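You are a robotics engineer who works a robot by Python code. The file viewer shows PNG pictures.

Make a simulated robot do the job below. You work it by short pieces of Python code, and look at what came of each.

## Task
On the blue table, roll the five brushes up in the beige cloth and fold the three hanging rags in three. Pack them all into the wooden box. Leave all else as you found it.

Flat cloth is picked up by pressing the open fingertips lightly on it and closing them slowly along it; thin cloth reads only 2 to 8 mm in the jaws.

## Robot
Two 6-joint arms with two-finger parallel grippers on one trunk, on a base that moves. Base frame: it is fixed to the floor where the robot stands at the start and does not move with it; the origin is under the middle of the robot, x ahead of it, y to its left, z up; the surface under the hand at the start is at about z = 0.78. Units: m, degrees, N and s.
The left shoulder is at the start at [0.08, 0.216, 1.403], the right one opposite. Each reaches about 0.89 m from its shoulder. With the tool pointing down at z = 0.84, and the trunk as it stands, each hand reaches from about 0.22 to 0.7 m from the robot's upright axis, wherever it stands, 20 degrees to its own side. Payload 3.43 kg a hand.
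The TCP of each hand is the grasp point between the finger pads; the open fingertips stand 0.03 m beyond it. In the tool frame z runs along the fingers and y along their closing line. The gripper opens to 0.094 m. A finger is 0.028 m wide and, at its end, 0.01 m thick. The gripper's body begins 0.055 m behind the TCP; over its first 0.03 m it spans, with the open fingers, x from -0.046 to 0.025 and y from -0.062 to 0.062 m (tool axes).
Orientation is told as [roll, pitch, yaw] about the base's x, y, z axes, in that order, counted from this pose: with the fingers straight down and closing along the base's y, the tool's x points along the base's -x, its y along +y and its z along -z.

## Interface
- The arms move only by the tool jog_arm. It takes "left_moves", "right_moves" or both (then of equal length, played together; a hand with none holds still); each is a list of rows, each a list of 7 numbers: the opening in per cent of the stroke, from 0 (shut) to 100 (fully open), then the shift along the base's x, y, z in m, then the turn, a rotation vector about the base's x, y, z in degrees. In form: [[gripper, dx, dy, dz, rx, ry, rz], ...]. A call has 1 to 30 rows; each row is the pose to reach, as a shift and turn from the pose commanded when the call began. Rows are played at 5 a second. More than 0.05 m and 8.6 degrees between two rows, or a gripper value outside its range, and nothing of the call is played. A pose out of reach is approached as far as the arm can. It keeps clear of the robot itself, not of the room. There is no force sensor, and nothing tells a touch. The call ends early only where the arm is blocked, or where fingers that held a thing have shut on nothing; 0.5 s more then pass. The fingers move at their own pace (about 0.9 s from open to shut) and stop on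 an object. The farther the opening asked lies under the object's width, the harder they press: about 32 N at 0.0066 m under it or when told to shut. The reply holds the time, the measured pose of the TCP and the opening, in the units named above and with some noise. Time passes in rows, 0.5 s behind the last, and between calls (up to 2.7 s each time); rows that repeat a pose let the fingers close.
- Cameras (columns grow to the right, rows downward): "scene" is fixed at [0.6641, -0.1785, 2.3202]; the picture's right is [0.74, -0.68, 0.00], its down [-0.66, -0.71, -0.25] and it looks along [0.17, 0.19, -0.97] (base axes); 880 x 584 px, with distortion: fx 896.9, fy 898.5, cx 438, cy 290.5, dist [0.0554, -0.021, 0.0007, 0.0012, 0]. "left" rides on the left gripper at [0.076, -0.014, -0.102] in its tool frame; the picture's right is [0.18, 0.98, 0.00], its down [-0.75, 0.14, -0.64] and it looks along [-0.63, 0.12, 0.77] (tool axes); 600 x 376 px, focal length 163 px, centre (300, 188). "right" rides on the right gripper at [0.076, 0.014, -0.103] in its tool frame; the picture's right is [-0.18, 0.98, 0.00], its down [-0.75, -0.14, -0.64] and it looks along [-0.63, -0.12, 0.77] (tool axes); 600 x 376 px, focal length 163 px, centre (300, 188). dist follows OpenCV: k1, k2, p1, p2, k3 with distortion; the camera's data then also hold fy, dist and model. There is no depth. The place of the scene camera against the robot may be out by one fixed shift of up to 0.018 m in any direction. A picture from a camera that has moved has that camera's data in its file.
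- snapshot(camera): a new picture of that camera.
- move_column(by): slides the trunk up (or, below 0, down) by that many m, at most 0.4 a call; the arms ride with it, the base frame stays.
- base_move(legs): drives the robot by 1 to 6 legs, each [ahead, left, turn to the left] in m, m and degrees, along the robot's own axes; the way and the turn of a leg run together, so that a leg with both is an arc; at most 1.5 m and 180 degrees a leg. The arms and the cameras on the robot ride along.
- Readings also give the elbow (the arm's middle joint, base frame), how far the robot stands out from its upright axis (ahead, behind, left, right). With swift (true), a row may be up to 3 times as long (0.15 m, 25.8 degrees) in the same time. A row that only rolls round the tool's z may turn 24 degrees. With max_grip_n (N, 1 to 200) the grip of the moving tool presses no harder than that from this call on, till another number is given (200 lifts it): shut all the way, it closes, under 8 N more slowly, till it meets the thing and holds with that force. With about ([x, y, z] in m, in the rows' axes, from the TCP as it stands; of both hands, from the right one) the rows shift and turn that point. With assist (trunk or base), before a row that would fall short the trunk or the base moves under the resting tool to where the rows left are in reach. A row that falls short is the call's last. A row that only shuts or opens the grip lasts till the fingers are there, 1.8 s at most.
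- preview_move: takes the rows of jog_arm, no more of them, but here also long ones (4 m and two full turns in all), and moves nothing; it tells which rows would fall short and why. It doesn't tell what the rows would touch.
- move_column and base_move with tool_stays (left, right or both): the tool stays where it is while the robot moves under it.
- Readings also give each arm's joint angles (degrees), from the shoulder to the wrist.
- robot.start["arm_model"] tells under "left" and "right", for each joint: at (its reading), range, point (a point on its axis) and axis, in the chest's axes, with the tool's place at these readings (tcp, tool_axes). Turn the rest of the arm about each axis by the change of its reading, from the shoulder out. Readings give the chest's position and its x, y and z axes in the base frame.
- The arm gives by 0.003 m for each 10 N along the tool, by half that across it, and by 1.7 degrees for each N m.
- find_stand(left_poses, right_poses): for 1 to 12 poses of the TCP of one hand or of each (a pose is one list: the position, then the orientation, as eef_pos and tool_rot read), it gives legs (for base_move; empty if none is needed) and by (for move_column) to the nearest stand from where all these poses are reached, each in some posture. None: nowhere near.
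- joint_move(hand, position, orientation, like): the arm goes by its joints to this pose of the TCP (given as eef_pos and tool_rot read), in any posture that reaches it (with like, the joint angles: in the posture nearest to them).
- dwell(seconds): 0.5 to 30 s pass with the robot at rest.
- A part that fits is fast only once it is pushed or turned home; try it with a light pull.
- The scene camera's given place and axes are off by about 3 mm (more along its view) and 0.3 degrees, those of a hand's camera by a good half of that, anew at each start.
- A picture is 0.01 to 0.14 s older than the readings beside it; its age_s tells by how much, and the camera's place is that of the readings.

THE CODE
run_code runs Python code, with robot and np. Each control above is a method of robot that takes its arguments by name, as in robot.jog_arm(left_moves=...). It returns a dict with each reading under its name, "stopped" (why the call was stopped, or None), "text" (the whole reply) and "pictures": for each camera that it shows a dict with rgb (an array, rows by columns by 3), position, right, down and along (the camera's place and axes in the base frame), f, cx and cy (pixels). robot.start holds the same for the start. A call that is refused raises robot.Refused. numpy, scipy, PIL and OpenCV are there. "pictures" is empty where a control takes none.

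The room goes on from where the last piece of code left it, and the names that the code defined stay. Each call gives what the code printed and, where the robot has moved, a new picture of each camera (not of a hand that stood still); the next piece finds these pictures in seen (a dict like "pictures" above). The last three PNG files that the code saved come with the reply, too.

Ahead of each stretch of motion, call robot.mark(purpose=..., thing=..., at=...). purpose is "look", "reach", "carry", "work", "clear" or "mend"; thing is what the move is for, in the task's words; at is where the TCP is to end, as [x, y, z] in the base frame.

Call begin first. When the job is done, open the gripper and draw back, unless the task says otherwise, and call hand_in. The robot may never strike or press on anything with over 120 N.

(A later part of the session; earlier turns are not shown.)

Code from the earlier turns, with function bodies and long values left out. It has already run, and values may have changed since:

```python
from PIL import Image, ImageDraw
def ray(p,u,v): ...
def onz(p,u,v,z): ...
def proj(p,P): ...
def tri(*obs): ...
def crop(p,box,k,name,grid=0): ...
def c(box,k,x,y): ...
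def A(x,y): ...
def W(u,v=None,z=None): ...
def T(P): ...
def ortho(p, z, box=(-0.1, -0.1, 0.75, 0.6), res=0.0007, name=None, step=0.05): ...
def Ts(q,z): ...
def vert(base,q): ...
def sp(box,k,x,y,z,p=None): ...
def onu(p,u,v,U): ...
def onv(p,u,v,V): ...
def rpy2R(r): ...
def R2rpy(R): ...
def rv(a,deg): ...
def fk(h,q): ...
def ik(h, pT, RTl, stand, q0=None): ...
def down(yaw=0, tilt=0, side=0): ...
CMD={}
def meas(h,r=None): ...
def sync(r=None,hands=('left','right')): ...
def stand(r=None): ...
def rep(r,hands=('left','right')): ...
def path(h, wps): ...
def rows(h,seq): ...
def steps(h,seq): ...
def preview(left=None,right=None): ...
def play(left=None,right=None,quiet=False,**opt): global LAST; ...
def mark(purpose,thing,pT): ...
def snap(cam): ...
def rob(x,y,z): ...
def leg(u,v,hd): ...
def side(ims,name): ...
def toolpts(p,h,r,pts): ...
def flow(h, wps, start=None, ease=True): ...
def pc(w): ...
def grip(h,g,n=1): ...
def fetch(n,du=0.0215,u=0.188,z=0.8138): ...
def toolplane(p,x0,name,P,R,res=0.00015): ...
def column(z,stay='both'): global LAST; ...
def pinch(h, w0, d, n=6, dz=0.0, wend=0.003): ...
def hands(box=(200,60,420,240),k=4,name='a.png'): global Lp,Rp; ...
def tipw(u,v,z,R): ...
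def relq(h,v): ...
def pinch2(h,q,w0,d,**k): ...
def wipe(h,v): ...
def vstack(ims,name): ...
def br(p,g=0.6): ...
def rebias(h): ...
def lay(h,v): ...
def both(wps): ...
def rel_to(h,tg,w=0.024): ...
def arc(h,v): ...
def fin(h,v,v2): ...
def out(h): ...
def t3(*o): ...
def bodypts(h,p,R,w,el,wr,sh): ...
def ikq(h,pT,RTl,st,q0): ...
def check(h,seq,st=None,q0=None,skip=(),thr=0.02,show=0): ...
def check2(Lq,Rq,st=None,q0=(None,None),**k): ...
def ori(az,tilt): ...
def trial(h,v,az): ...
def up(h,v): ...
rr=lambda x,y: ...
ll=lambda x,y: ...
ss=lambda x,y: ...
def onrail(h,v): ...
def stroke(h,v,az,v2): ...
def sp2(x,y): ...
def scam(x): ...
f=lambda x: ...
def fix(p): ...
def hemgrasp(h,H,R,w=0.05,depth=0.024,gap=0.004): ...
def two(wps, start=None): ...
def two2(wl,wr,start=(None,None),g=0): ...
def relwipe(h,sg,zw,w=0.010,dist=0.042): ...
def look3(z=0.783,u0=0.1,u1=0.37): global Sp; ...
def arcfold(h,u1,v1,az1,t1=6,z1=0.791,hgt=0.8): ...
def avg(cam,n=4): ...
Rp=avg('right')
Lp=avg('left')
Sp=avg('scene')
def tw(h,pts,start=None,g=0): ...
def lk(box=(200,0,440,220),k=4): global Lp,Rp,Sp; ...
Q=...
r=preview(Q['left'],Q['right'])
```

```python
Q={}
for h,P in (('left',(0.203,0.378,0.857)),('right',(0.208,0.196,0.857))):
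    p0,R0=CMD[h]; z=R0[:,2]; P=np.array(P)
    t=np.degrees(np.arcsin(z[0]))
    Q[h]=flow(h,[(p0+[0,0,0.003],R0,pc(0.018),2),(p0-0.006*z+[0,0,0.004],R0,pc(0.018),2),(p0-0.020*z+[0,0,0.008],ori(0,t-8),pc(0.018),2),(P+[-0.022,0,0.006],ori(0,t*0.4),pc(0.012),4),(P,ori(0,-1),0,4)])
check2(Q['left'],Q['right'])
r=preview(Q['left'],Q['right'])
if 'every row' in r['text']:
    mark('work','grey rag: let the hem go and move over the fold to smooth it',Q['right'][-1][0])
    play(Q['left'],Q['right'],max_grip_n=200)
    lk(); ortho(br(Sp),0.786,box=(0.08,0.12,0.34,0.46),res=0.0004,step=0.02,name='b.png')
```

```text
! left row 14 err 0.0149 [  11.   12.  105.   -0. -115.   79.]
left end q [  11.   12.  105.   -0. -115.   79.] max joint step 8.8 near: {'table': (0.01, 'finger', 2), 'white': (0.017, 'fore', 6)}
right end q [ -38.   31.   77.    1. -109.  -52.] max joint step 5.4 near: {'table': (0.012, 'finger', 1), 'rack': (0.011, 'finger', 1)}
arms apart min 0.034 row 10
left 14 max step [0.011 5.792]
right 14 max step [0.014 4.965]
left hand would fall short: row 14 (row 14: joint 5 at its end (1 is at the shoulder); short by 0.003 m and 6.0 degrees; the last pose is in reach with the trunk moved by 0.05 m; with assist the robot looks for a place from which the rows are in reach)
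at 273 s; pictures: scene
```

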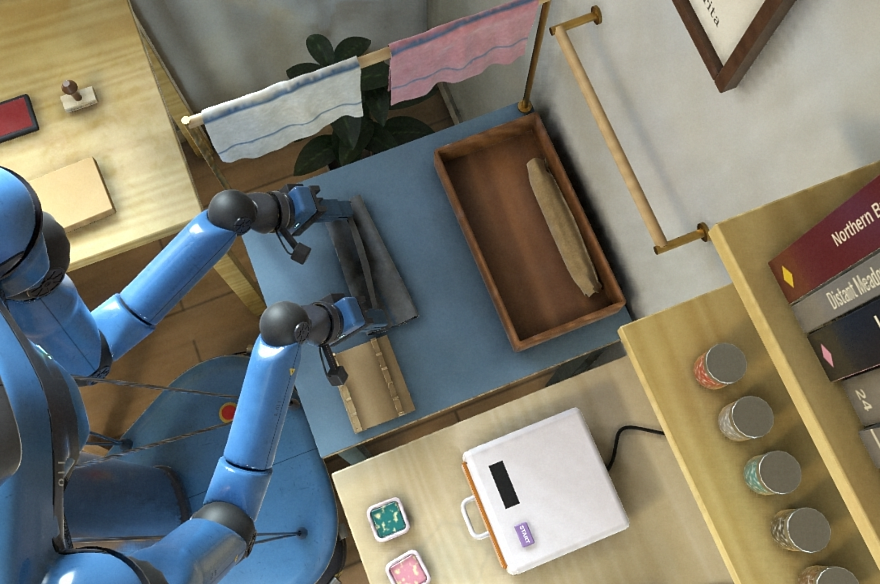

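```python
Q={}
for h,P,t1 in (('left',(0.202,0.378,0.855),7),('right',(0.208,0.196,0.855),2)):
    p0,R0=CMD[h]; z=R0[:,2]; P=np.array(P)
    t=np.degrees(np.arcsin(z[0]))
    Q[h]=flow(h,[(p0+[0,0,0.003],R0,pc(0.018),2),(p0-0.006*z+[0,0,0.004],R0,pc(0.018),2),(p0-0.020*z+[0,0,0.008],ori(0,t-8),pc(0.018),2),(P+[-0.022,0,0.006],ori(0,t*0.45),pc(0.012),4),(P,ori(0,t1),0,3)])
r=preview(Q['left'],Q['right'])
if 'every row' in r['text']:
    mark('work','grey rag: let the hem go and move over the fold to smooth it',Q['right'][-1][0])
    play(Q['left'],Q['right'],max_grip_n=200)
    lk(); ortho(br(Sp),0.786,box=(0.08,0.12,0.34,0.46),res=0.0004,step=0.02,name='b.png')
```

```text
left 13 max step [0.011 5.248]
right 13 max step [0.014 5.613]
every row is in reach
t 276.0 stopped None
  left [0.2022 0.3783 0.8567] err mm [0.2 0.3 1.7] deg [-0.   0.1  0.1] w 0.0 q [11.5, 9.9, 0.0, 109.8, 1.4, -112.9, 79.4]
  right [0.2073 0.1962 0.8564] err mm [-0.7  0.2  1.4] deg [-0.   0.2  0.1] w 0.0 q [-38.7, 29.8, 0.0, 79.7, -1.2, -108.1, -52.0]
at 276 s; pictures: scene, right, left, a.png, b.png
```

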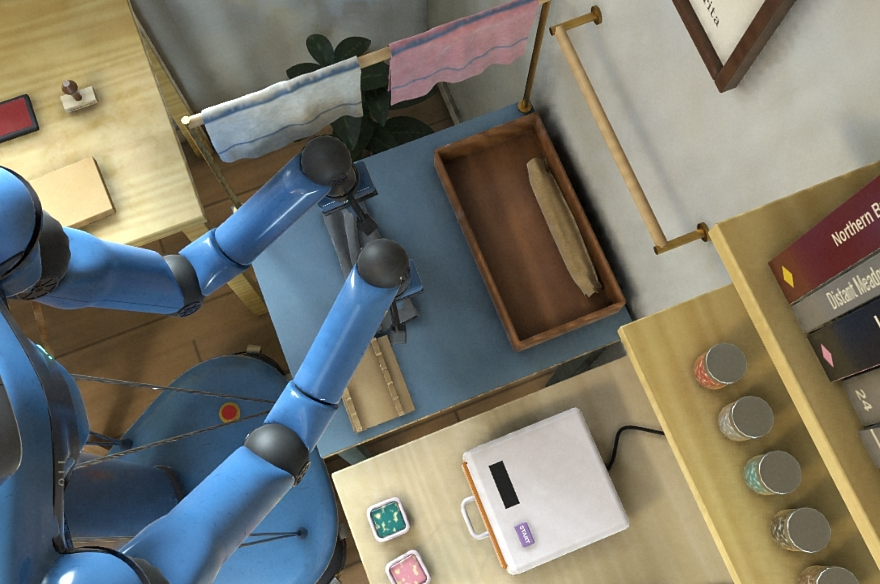

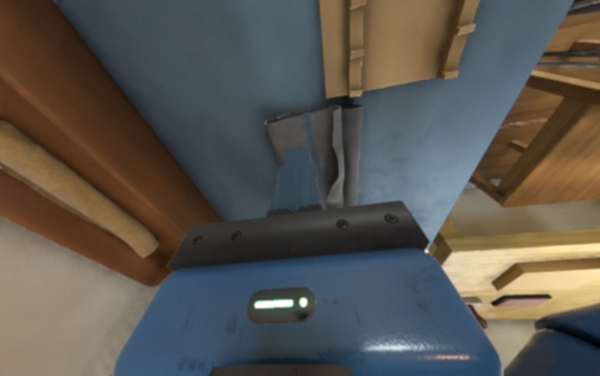

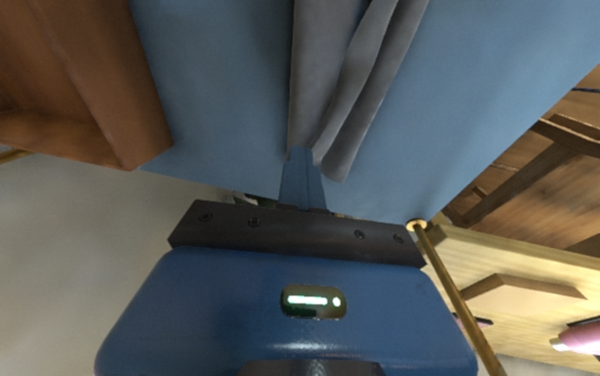

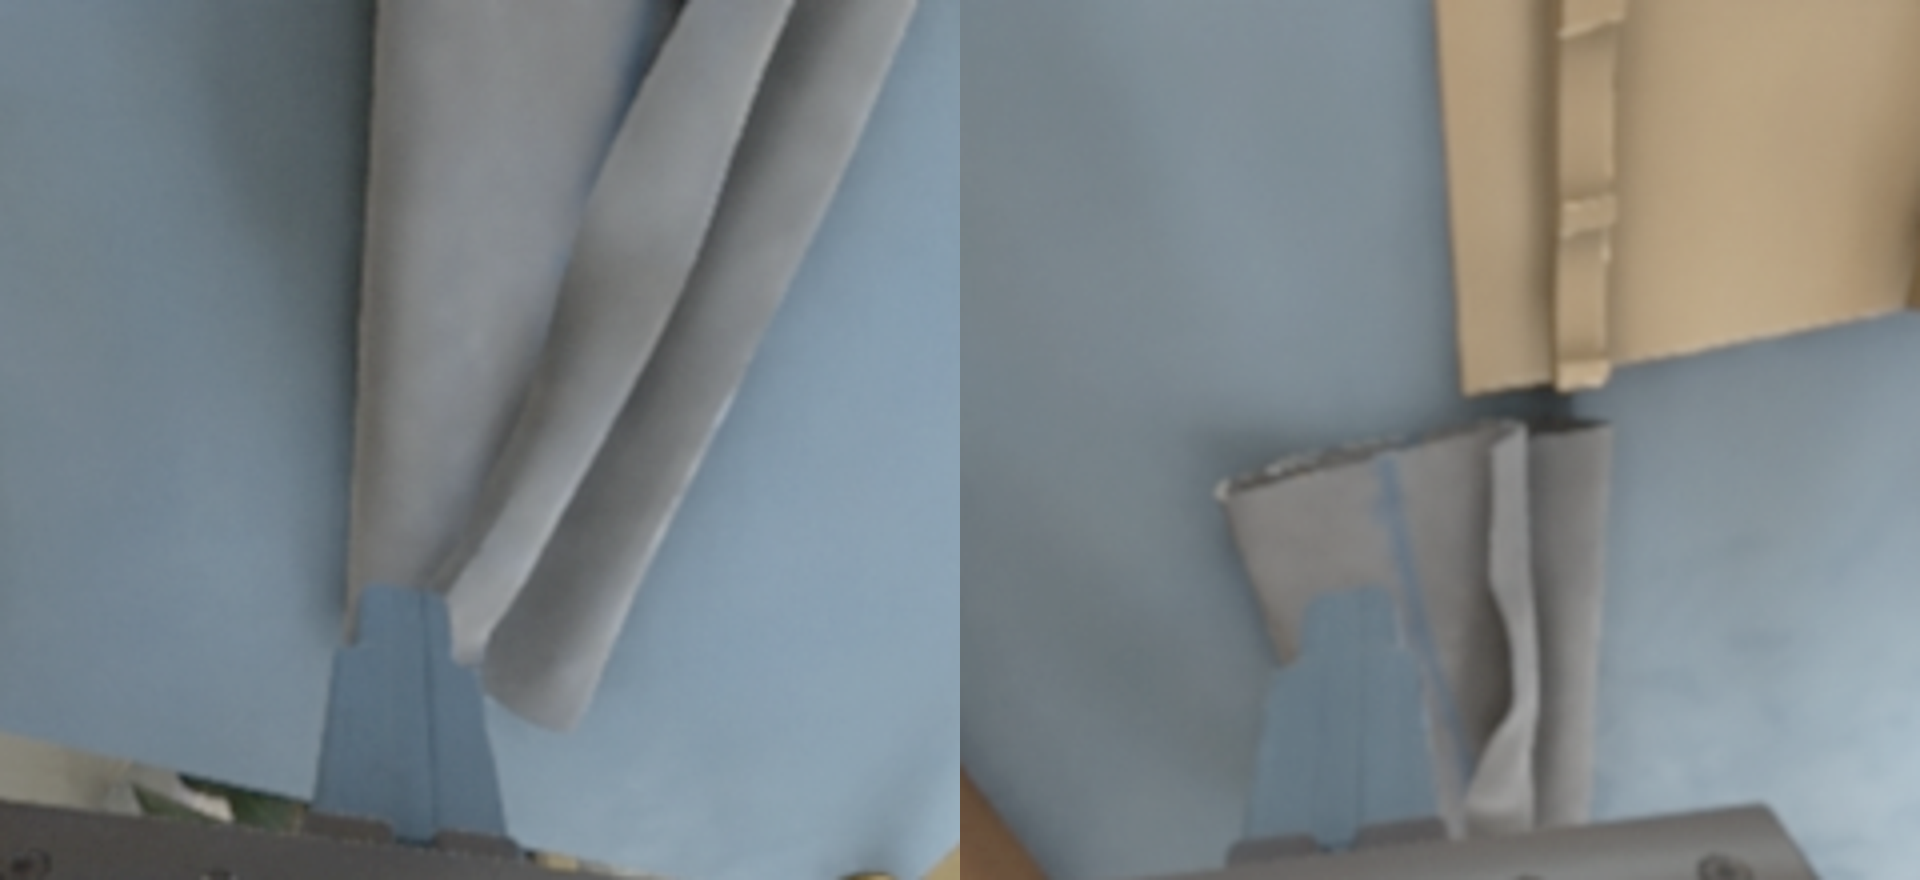

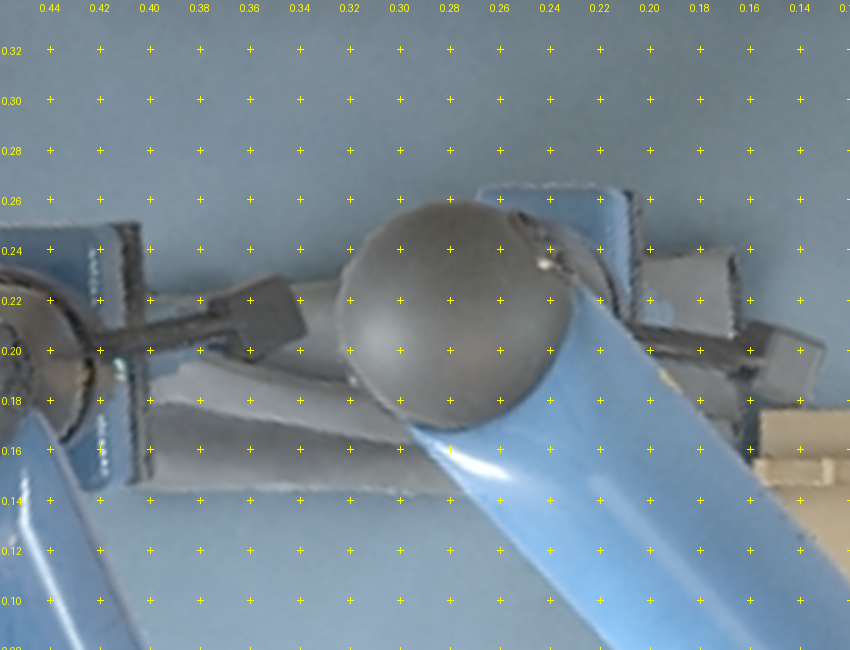

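```python
def iron(h,uf,v,z,tilt,w1,du=0.008,n=6,pre=2):
    R=ori(0,tilt); P=np.array([uf,v,z])
    q=flow(h,[(P+[du,0,0.016],ori(0,tilt+1),0,3),(P+[du*0.6,0,0.005],R,0,2),(P,R,0,2)])
    for i in range(1,n+2):
        w=w1*min(1,i/n); wl=w1*min(1,max(0,(i-0.8)/n))
        q.append((P+[-wl/2,0,0],R,pc(w)))
    return q
Q={'left':iron('left',0.211,0.383,0.8125,-0.2,0.064),'right':iron('right',0.216,0.197,0.8118,-1.0,0.066)}
check2(Q['left'],Q['right'],skip=('table',),show=7)
r=preview(Q['left'],Q['right'])
```

```text
1 [  11.   12.  106.    1. -113.   79.] el [-0.1   0.32  0.94] wr [0.19 0.38 1.05]
    8 [  11.   13.   98.   -0. -111.   79.] el [-0.09  0.32  0.94] wr [0.21 0.38 1.02]
    14 [  12.    8.  104.   -0. -112.   78.] el [-0.12  0.32  0.93] wr [0.18 0.38 1.02]
left end q [  12.    8.  104.   -0. -112.   78.] max joint step 4.3 near: {}
    1 [ -38.   31.   77.   -1. -106.  -52.] el [-0.04  0.    0.99] wr [0.21 0.2  1.05]
    8 [ -38.   31.   69.    1. -101.  -53.] el [-0.04  0.    1.  ] wr [0.22 0.2  1.02]
    14 [ -40.   27.   77.    1. -104.  -50.] el [-0.06 -0.    0.98] wr [0.19 0.2  1.02]
right end q [ -40.   27.   77.    1. -104.  -50.] max joint step 3.7 near: {}
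arms apart min 0.036 row 1
left 14 max step [0.013 2.772]
right 14 max step [0.013 0.733]
every row is in reach
at 276 s; pictures: scene
```

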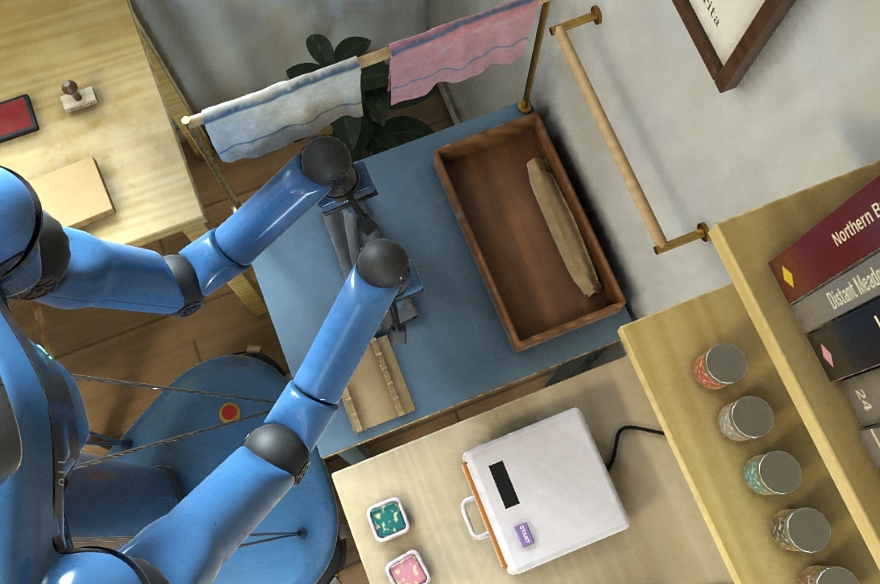

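```python
mark('work','grey rag: smooth the hem flat',Q['right'][-1][0])
r=play(Q['left'][:7],Q['right'][:7])
ez=[meas(h)[0][2]-CMD[h][0][2] for h in ('left','right')]; print(ez)
if min(ez)>0.0011:
    play(Q['left'][7:],Q['right'][7:])
lk(); ortho(br(Sp),0.786,box=(0.08,0.12,0.34,0.46),res=0.0004,step=0.02,name='b.png')
```

```text
t 277.8 stopped None
  left [0.2119 0.3827 0.8146] err mm [ 0.9 -0.3  2.1] deg [ 0.5 -0.   0. ] w 0.0 q [11.0, 13.1, 0.0, 97.7, -0.5, -111.0, 79.0]
  right [0.2158 0.197  0.8138] err mm [-0.2 -0.   2. ] deg [ 0.2 -0.2  0.1] w 0.0 q [-37.5, 31.2, 0.0, 69.7, 0.7, -101.4, -52.7]
[np.float64(0.0020999999999999908), np.float64(0.0020000000000000018)]
t 279.6 stopped None
  left [0.1792 0.3828 0.815 ] err mm [ 0.2 -0.2  2.5] deg [ 0.3 -0.2 -0. ] w 0.0644 q [12.0, 8.1, 0.0, 104.4, -0.3, -112.4, 78.1]
  right [0.1831 0.1972 0.8144] err mm [0.1 0.2 2.6] deg [ 0.1 -0.1 -0.1] w 0.0655 q [-39.7, 26.8, 0.0, 77.0, 0.7, -104.5, -50.2]
at 280 s; pictures: scene, right, left, a.png, b.png
```

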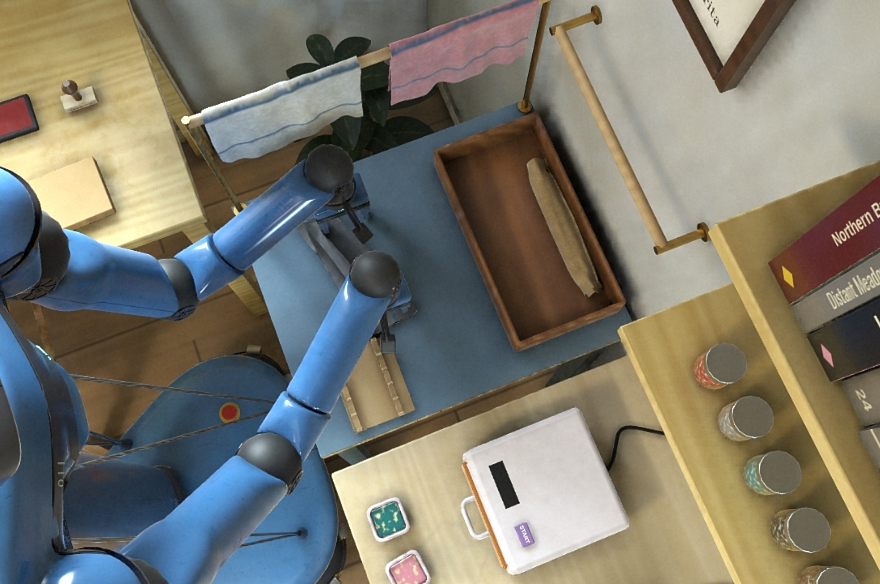

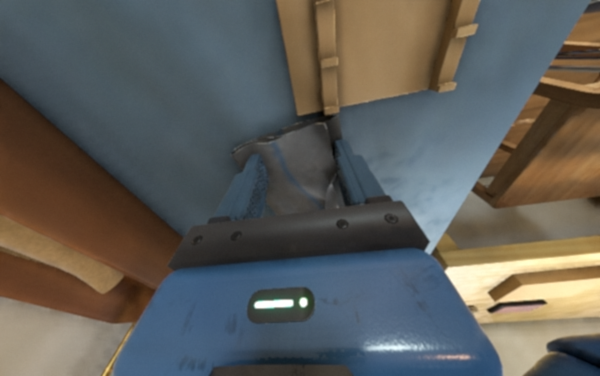

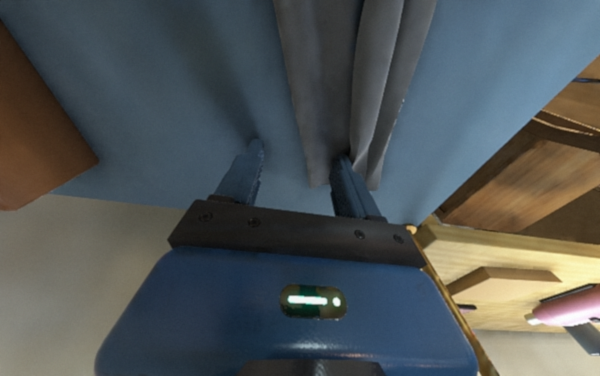

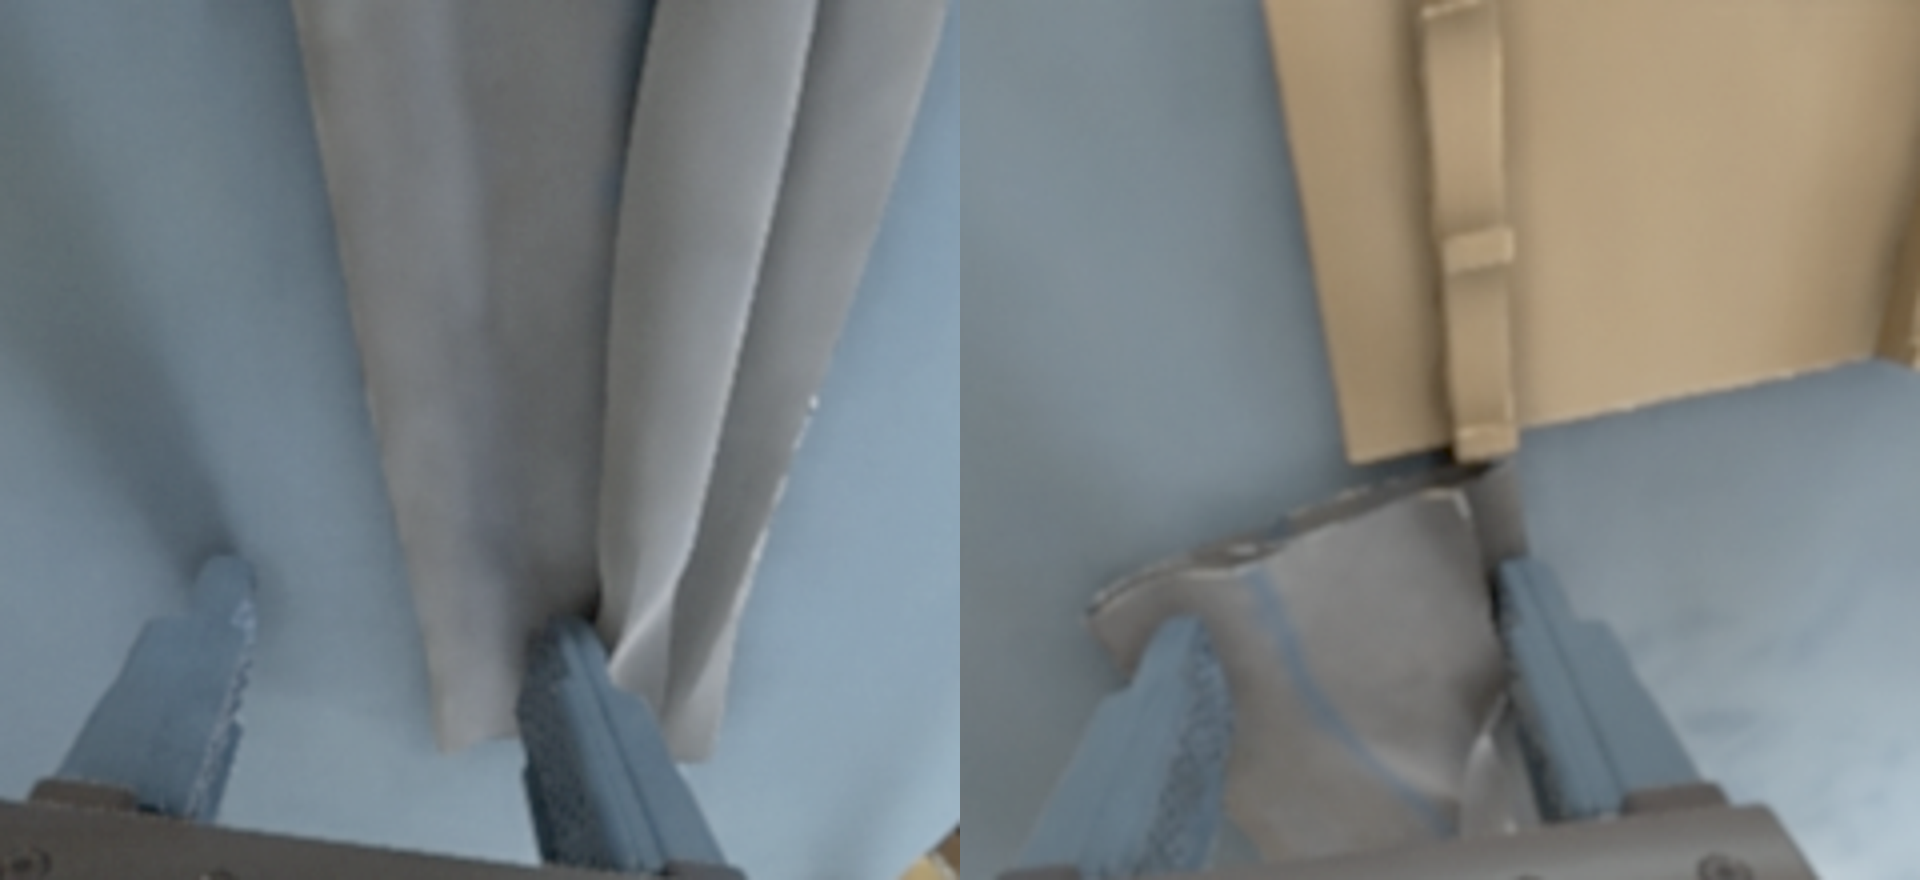

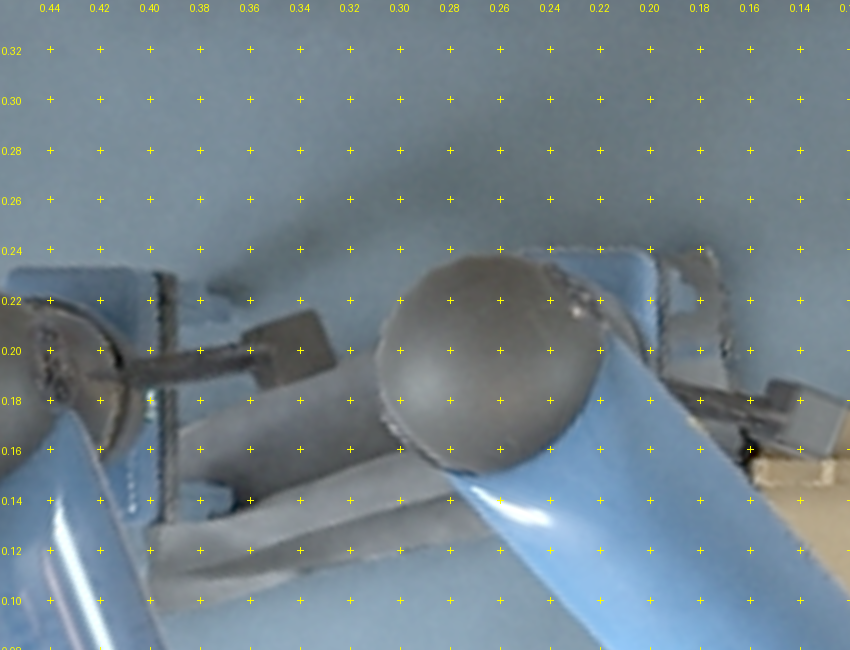

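```python
h='left'; p0,R0=CMD[h]
nf0=p0[0]-0.064/2   # inner face of the near finger
q=[]
for i,(d,w) in enumerate([(0.003,0.052),(0.010,0.040),(0.020,0.030),(0.031,0.026),(0.042,0.026),(0.050,0.026),(0.054,0.026)]):
    wl=[0.062,0.050,0.039,0.030,0.026,0.026,0.026][i]
    q.append((np.array([nf0+d+wl/2,p0[1]+0.003*d/0.054,0.8135]),ori(0,0.5),pc(w)))
mark('mend','grey rag: slide its left end back square',q[-1][0])
play(q,None)
lk(); ortho(br(Sp),0.786,box=(0.08,0.12,0.34,0.46),res=0.0004,step=0.02,name='b.png')
side([ortho(br(Lp),0.785,box=(0.08,0.26,0.3,0.44),res=0.0003,step=0.02),ortho(br(Rp),0.785,box=(0.08,0.14,0.3,0.3),res=0.0003,step=0.02)],'c.png')
```

```text
t 281.3 stopped None
  left [0.2138 0.386  0.8152] err mm [-0.2  0.   1.7] deg [0.2 0.2 0.1] w 0.0261 q [11.5, 13.3, 0.0, 97.5, -0.1, -110.6, 78.7]
at 281 s; pictures: scene, left, a.png, b.png, c.png
```

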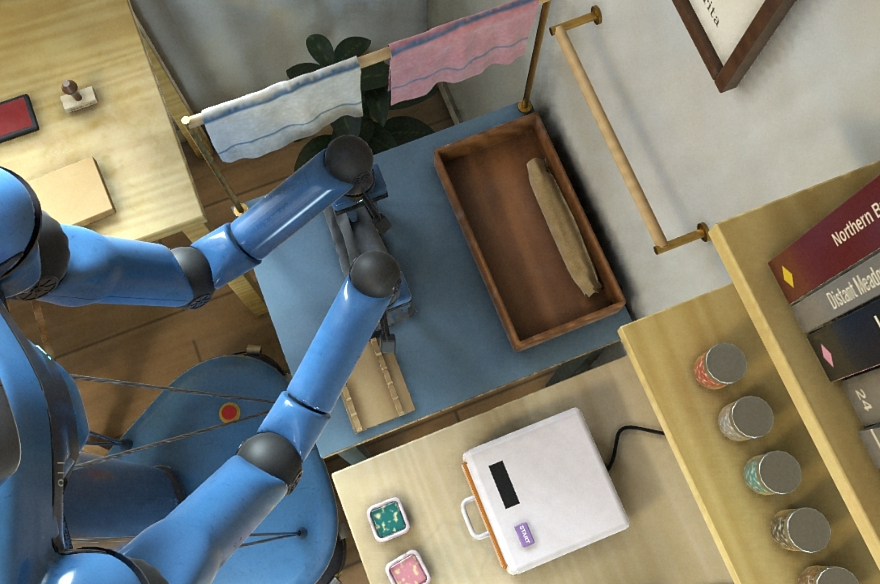

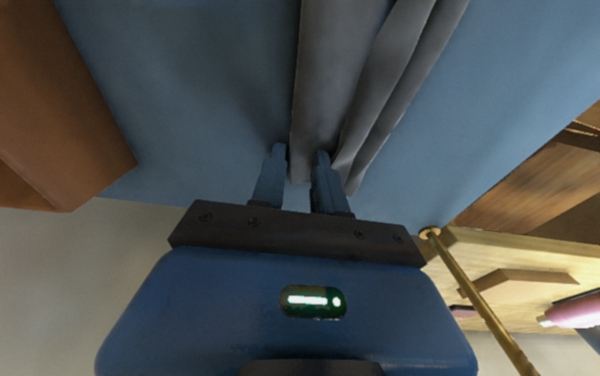

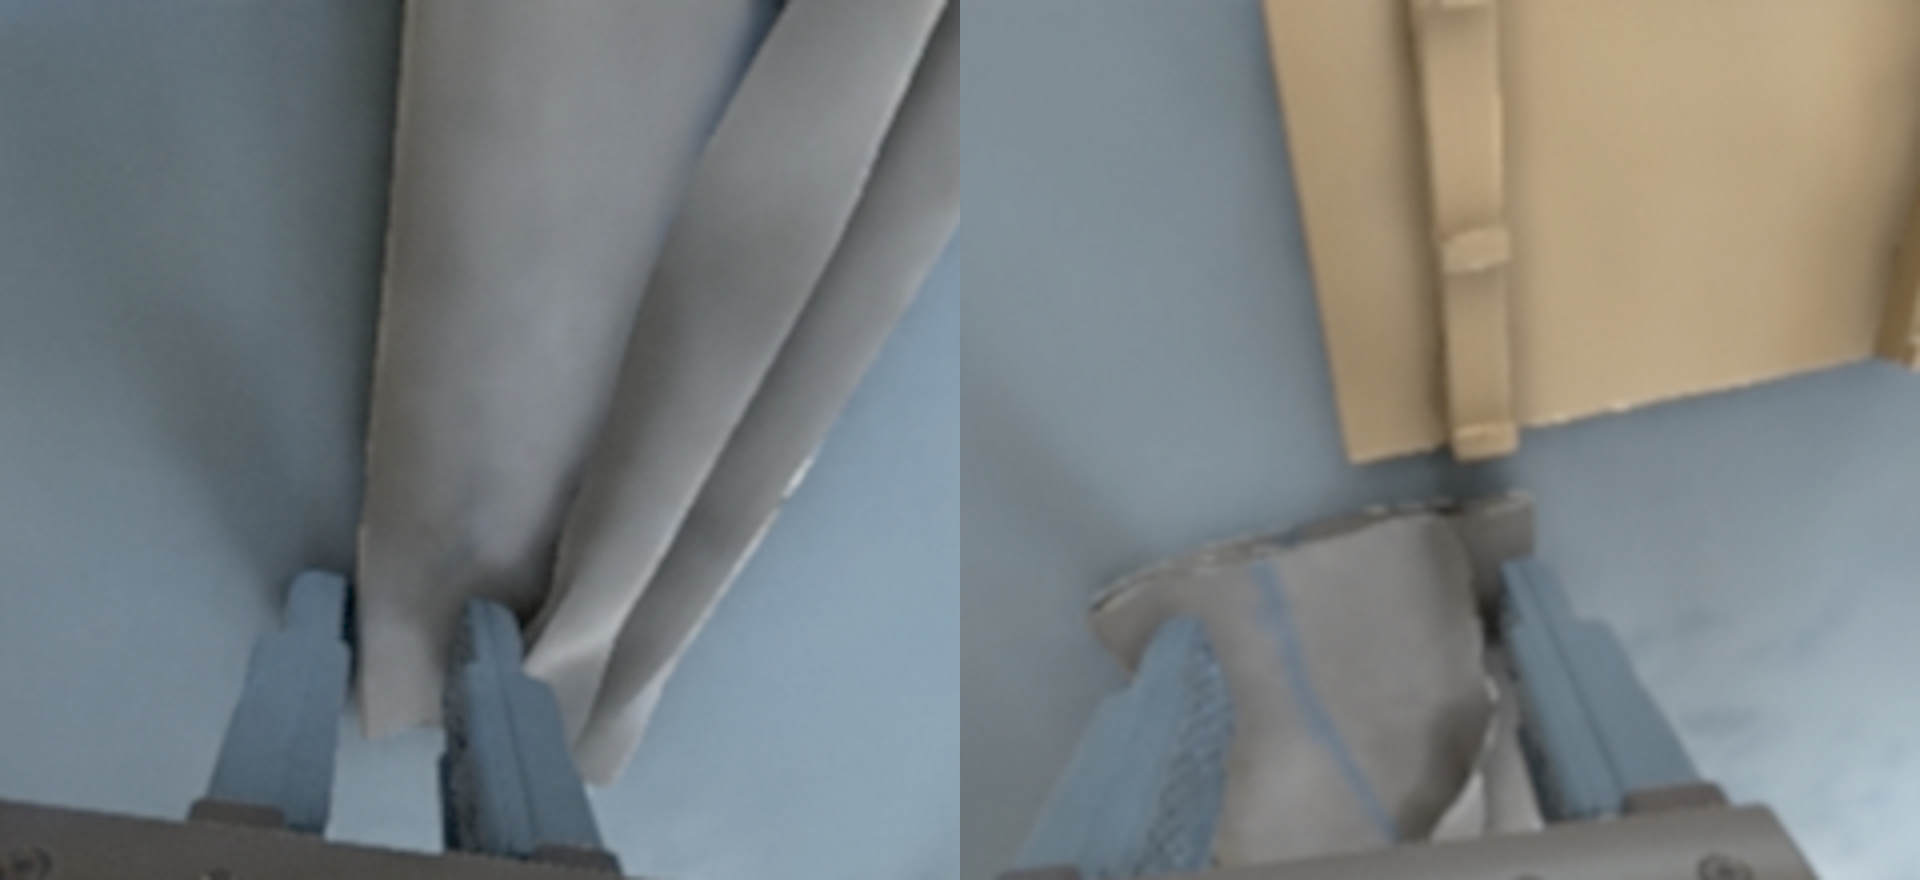

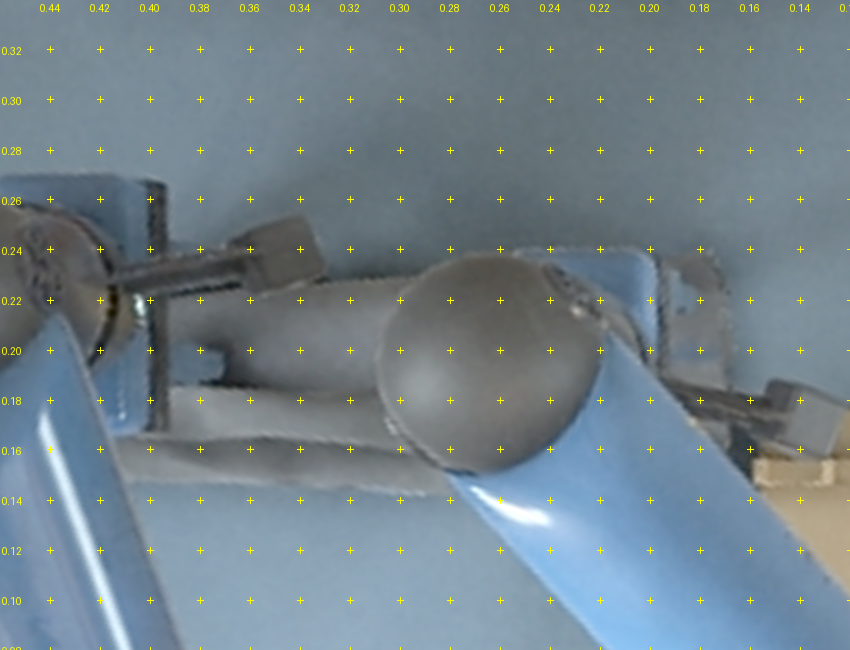

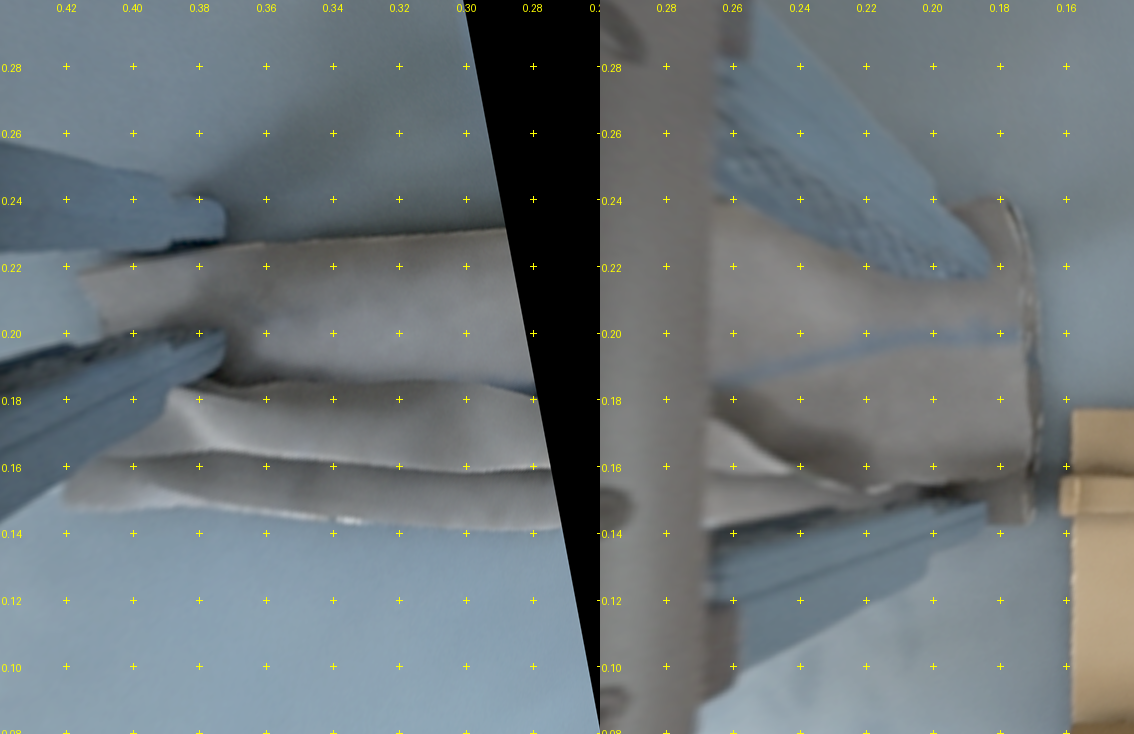

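```python
def ironq(P,t0,t1,w1,n=6,az=0):
    q=[]; e=np.array([np.cos(np.radians(az)),np.sin(np.radians(az)),0])
    for i in range(1,n+2):
        w=w1*min(1,i/n); a=min(1,max(0,(i-0.8)/n)); wl=w1*a
        t=t0+(t1-t0)*min(1,a*1.6); R=ori(az,t)
        y=rv([0,0,1],az)@np.array([np.cos(np.radians(t)),0,np.sin(np.radians(t))])
        tip=np.array(P)-y*(wl/2+0.005)          # P = middle of the far fingertip
        q.append((tip-0.03*R[:,2],R,pc(w)))
    return q
def pinpose(P,t0,az=0,dz=0):
    R=ori(az,t0); y=rv([0,0,1],az)@np.array([np.cos(np.radians(t0)),0,np.sin(np.radians(t0))])
    return np.array(P)-y*0.005-0.03*R[:,2]+[0,0,dz],R
h='left'; p0,R0=CMD[h]; F=np.array([0.207,0.374,0.7822])
Pp,Rr=pinpose(F,-3)
q=flow(h,[(p0+[0,-0.001,0.011],ori(0,0),pc(0.018),2),(Pp+[0.002,0,0.011],ori(0,-1),0,3),(Pp+[0,0,0.005],ori(0,-2.5),0,1),(Pp,Rr,0,2)])+ironq(F,-3,-1.2,0.074)
check(h,q,skip=('table',),show=4)
r=preview(q,None)
if 'every row' in r['text']:
    mark('work','grey rag: smooth the hem flat',q[-1][0])
    play(q,None)
    lk(); ortho(br(Sp),0.786,box=(0.08,0.12,0.34,0.46),res=0.0004,step=0.02,name='b.png')
    side([ortho(br(Lp),0.785,box=(0.08,0.26,0.3,0.44),res=0.0003,step=0.02),ortho(br(Rp),0.785,box=(0.08,0.14,0.3,0.3),res=0.0003,step=0.02)],'c.png')
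```

```text
1 [  12.   14.   98.    0. -111.   79.] el [-0.09  0.32  0.94] wr [0.21 0.39 1.02]
    5 [  10.   13.  100.   -0. -114.   80.] el [-0.09  0.32  0.94] wr [0.21 0.37 1.03]
    9 [  10.   13.   97.   -1. -113.   80.] el [-0.09  0.32  0.94] wr [0.21 0.37 1.02]
    13 [  11.    8.  104.   -0. -113.   79.] el [-0.12  0.32  0.93] wr [0.18 0.37 1.02]
    15 [  11.    7.  106.   -0. -114.   79.] el [-0.13  0.32  0.93] wr [0.17 0.37 1.02]
left end q [  11.    7.  106.   -0. -114.   79.] max joint step 1.7 near: {}
left 15 max step [0.006 1.5  ]
every row is in reach
t 284.7 stopped None
  left [0.1651 0.3737 0.8146] err mm [-0.5 -0.3  1.5] deg [ 0.1 -0.1 -0. ] w 0.0733 q [11.0, 6.4, 0.0, 106.5, -0.3, -114.0, 79.1]
at 285 s; pictures: scene, left, a.png, b.png, c.png
```

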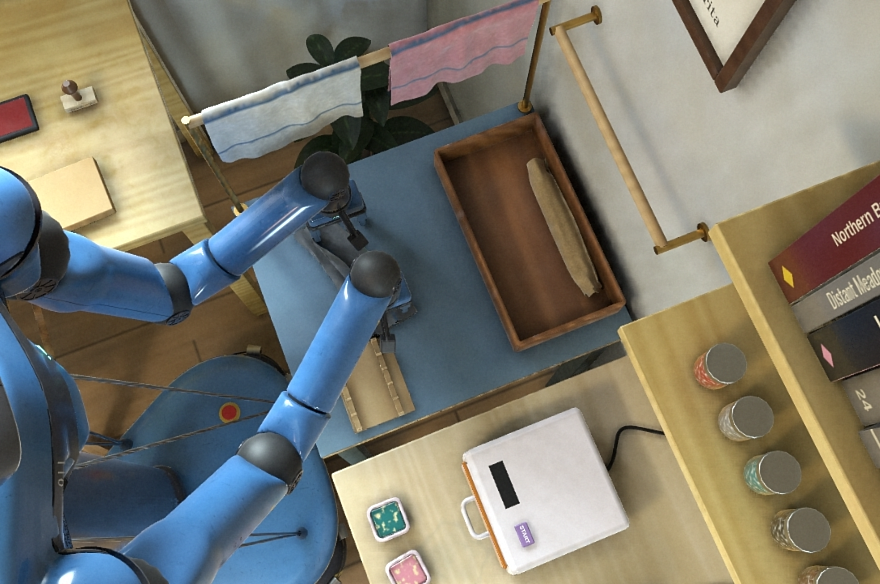

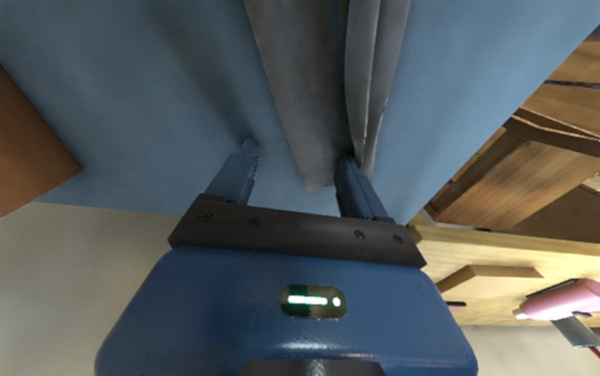

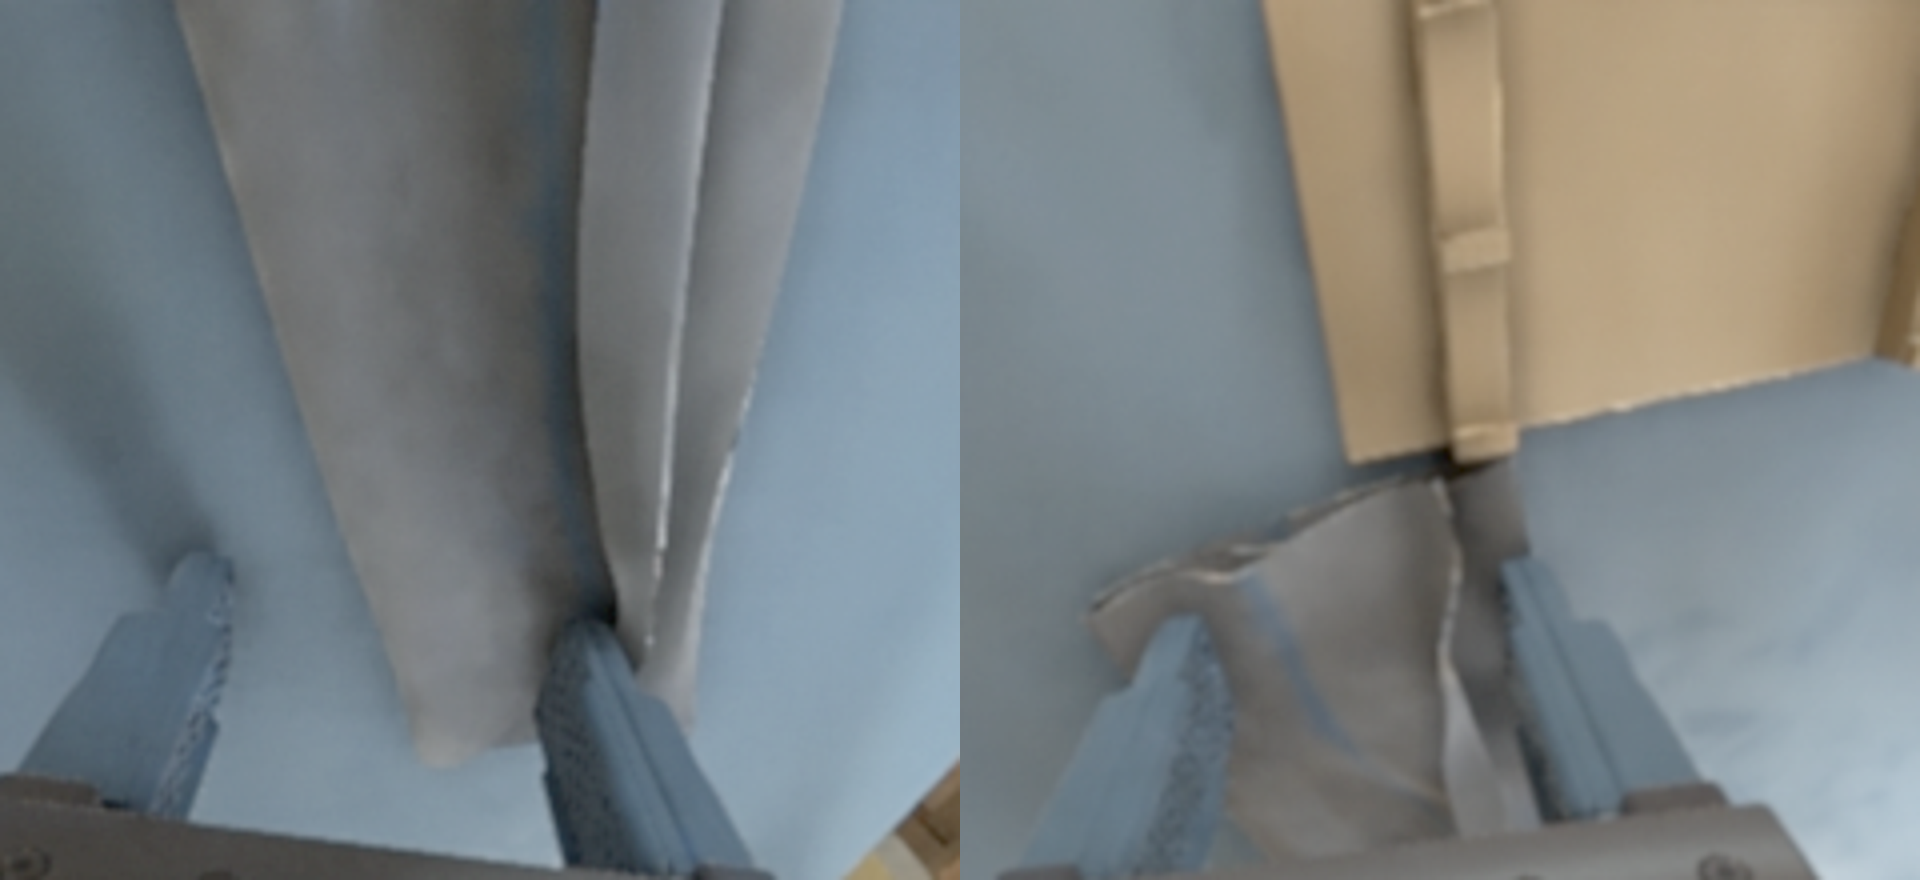

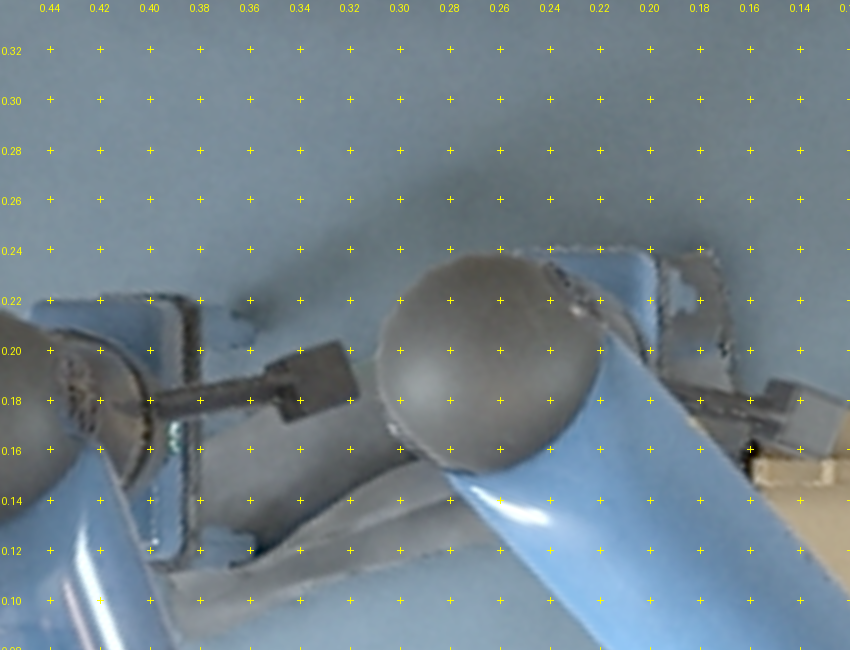

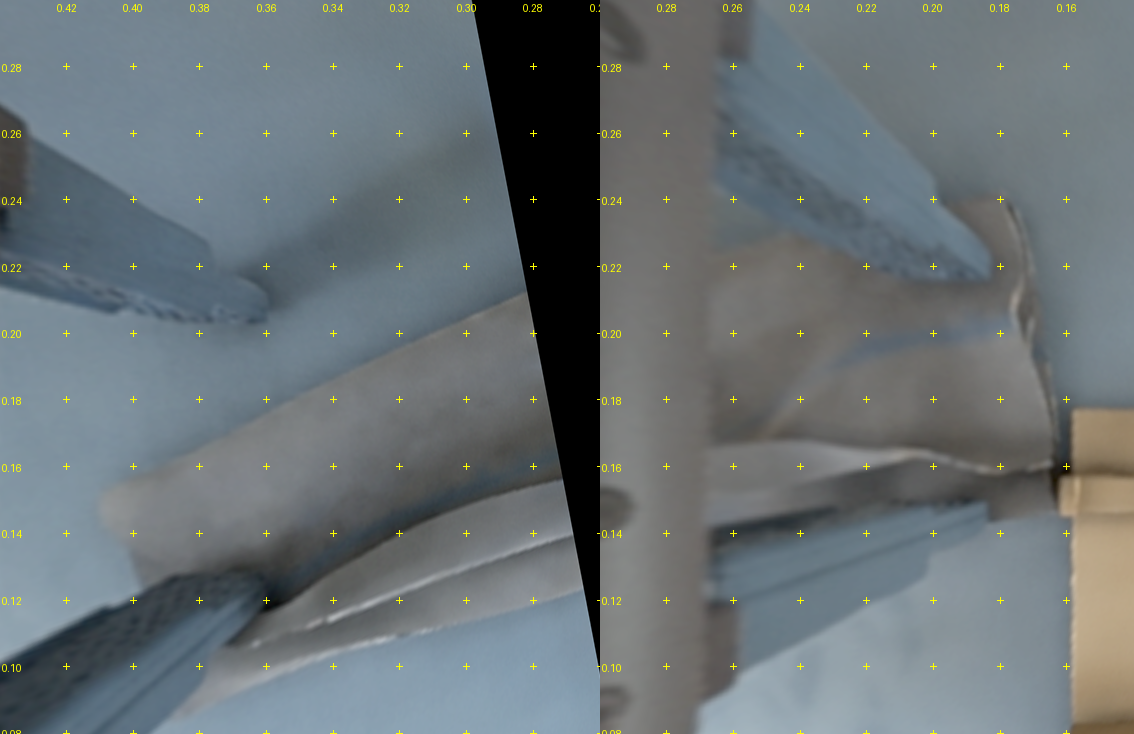

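```python
h='left'; p0,R0=CMD[h]
tip0=p0+0.03*R0[:,2]; nf0=tip0[0]-0.074/2
q=[]
for d,w,wl in [(0.004,0.060,0.072),(0.012,0.046,0.058),(0.025,0.036,0.045),(0.040,0.036,0.036),(0.055,0.036,0.036),(0.068,0.036,0.036),(0.076,0.036,0.036)]:
    q.append((np.array([nf0+d+wl/2,p0[1]+0.006*d/0.076,0.8138]),ori(0,0.5),pc(w)))
q+=flow(h,[(q[-1][0]+[0,0,0.013],ori(0,0.5),pc(0.034),2)],start=q[-1])
mark('mend','grey rag: slide its left end back square',q[-1][0])
play(q,None)
sv=dict(CMD)
column(1.365)
lk(); ortho(br(Sp),0.786,box=(0.08,0.12,0.34,0.46),res=0.0004,step=0.02,name='b.png')
side([ortho(br(Lp),0.785,box=(0.08,0.26,0.3,0.44),res=0.0003,step=0.02),ortho(br(Rp),0.785,box=(0.08,0.14,0.3,0.3),res=0.0003,step=0.02)],'c.png')
```

```text
t 286.8 stopped None
  left [0.2218 0.38   0.8279] err mm [-0.2  0.   1.1] deg [-0.  -0.1  0. ] w 0.0355 q [10.6, 14.7, 0.0, 98.0, 0.1, -112.1, 79.6]
None (np.float64(-0.289130377217957), np.float64(0.08617537333717738), np.float64(-0.20773994461912082), np.float64(1.3636))
t 288.6 stopped None
  left [0.2215 0.38   0.8273] err mm [-0.5  0.   0.5] deg [-0. -0.  0.] w 0.0355 q [10.6, 12.7, 0.0, 86.5, 0.1, -98.7, 79.6]
  right [0.1829 0.197  0.8141] err mm [-0.1 -0.   2.3] deg [ 0.1 -0.2 -0. ] w 0.0655 q [-39.7, 26.6, 0.0, 63.3, 0.6, -90.6, -50.5]
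at 289 s; pictures: scene, left, a.png, b.png, c.png
```

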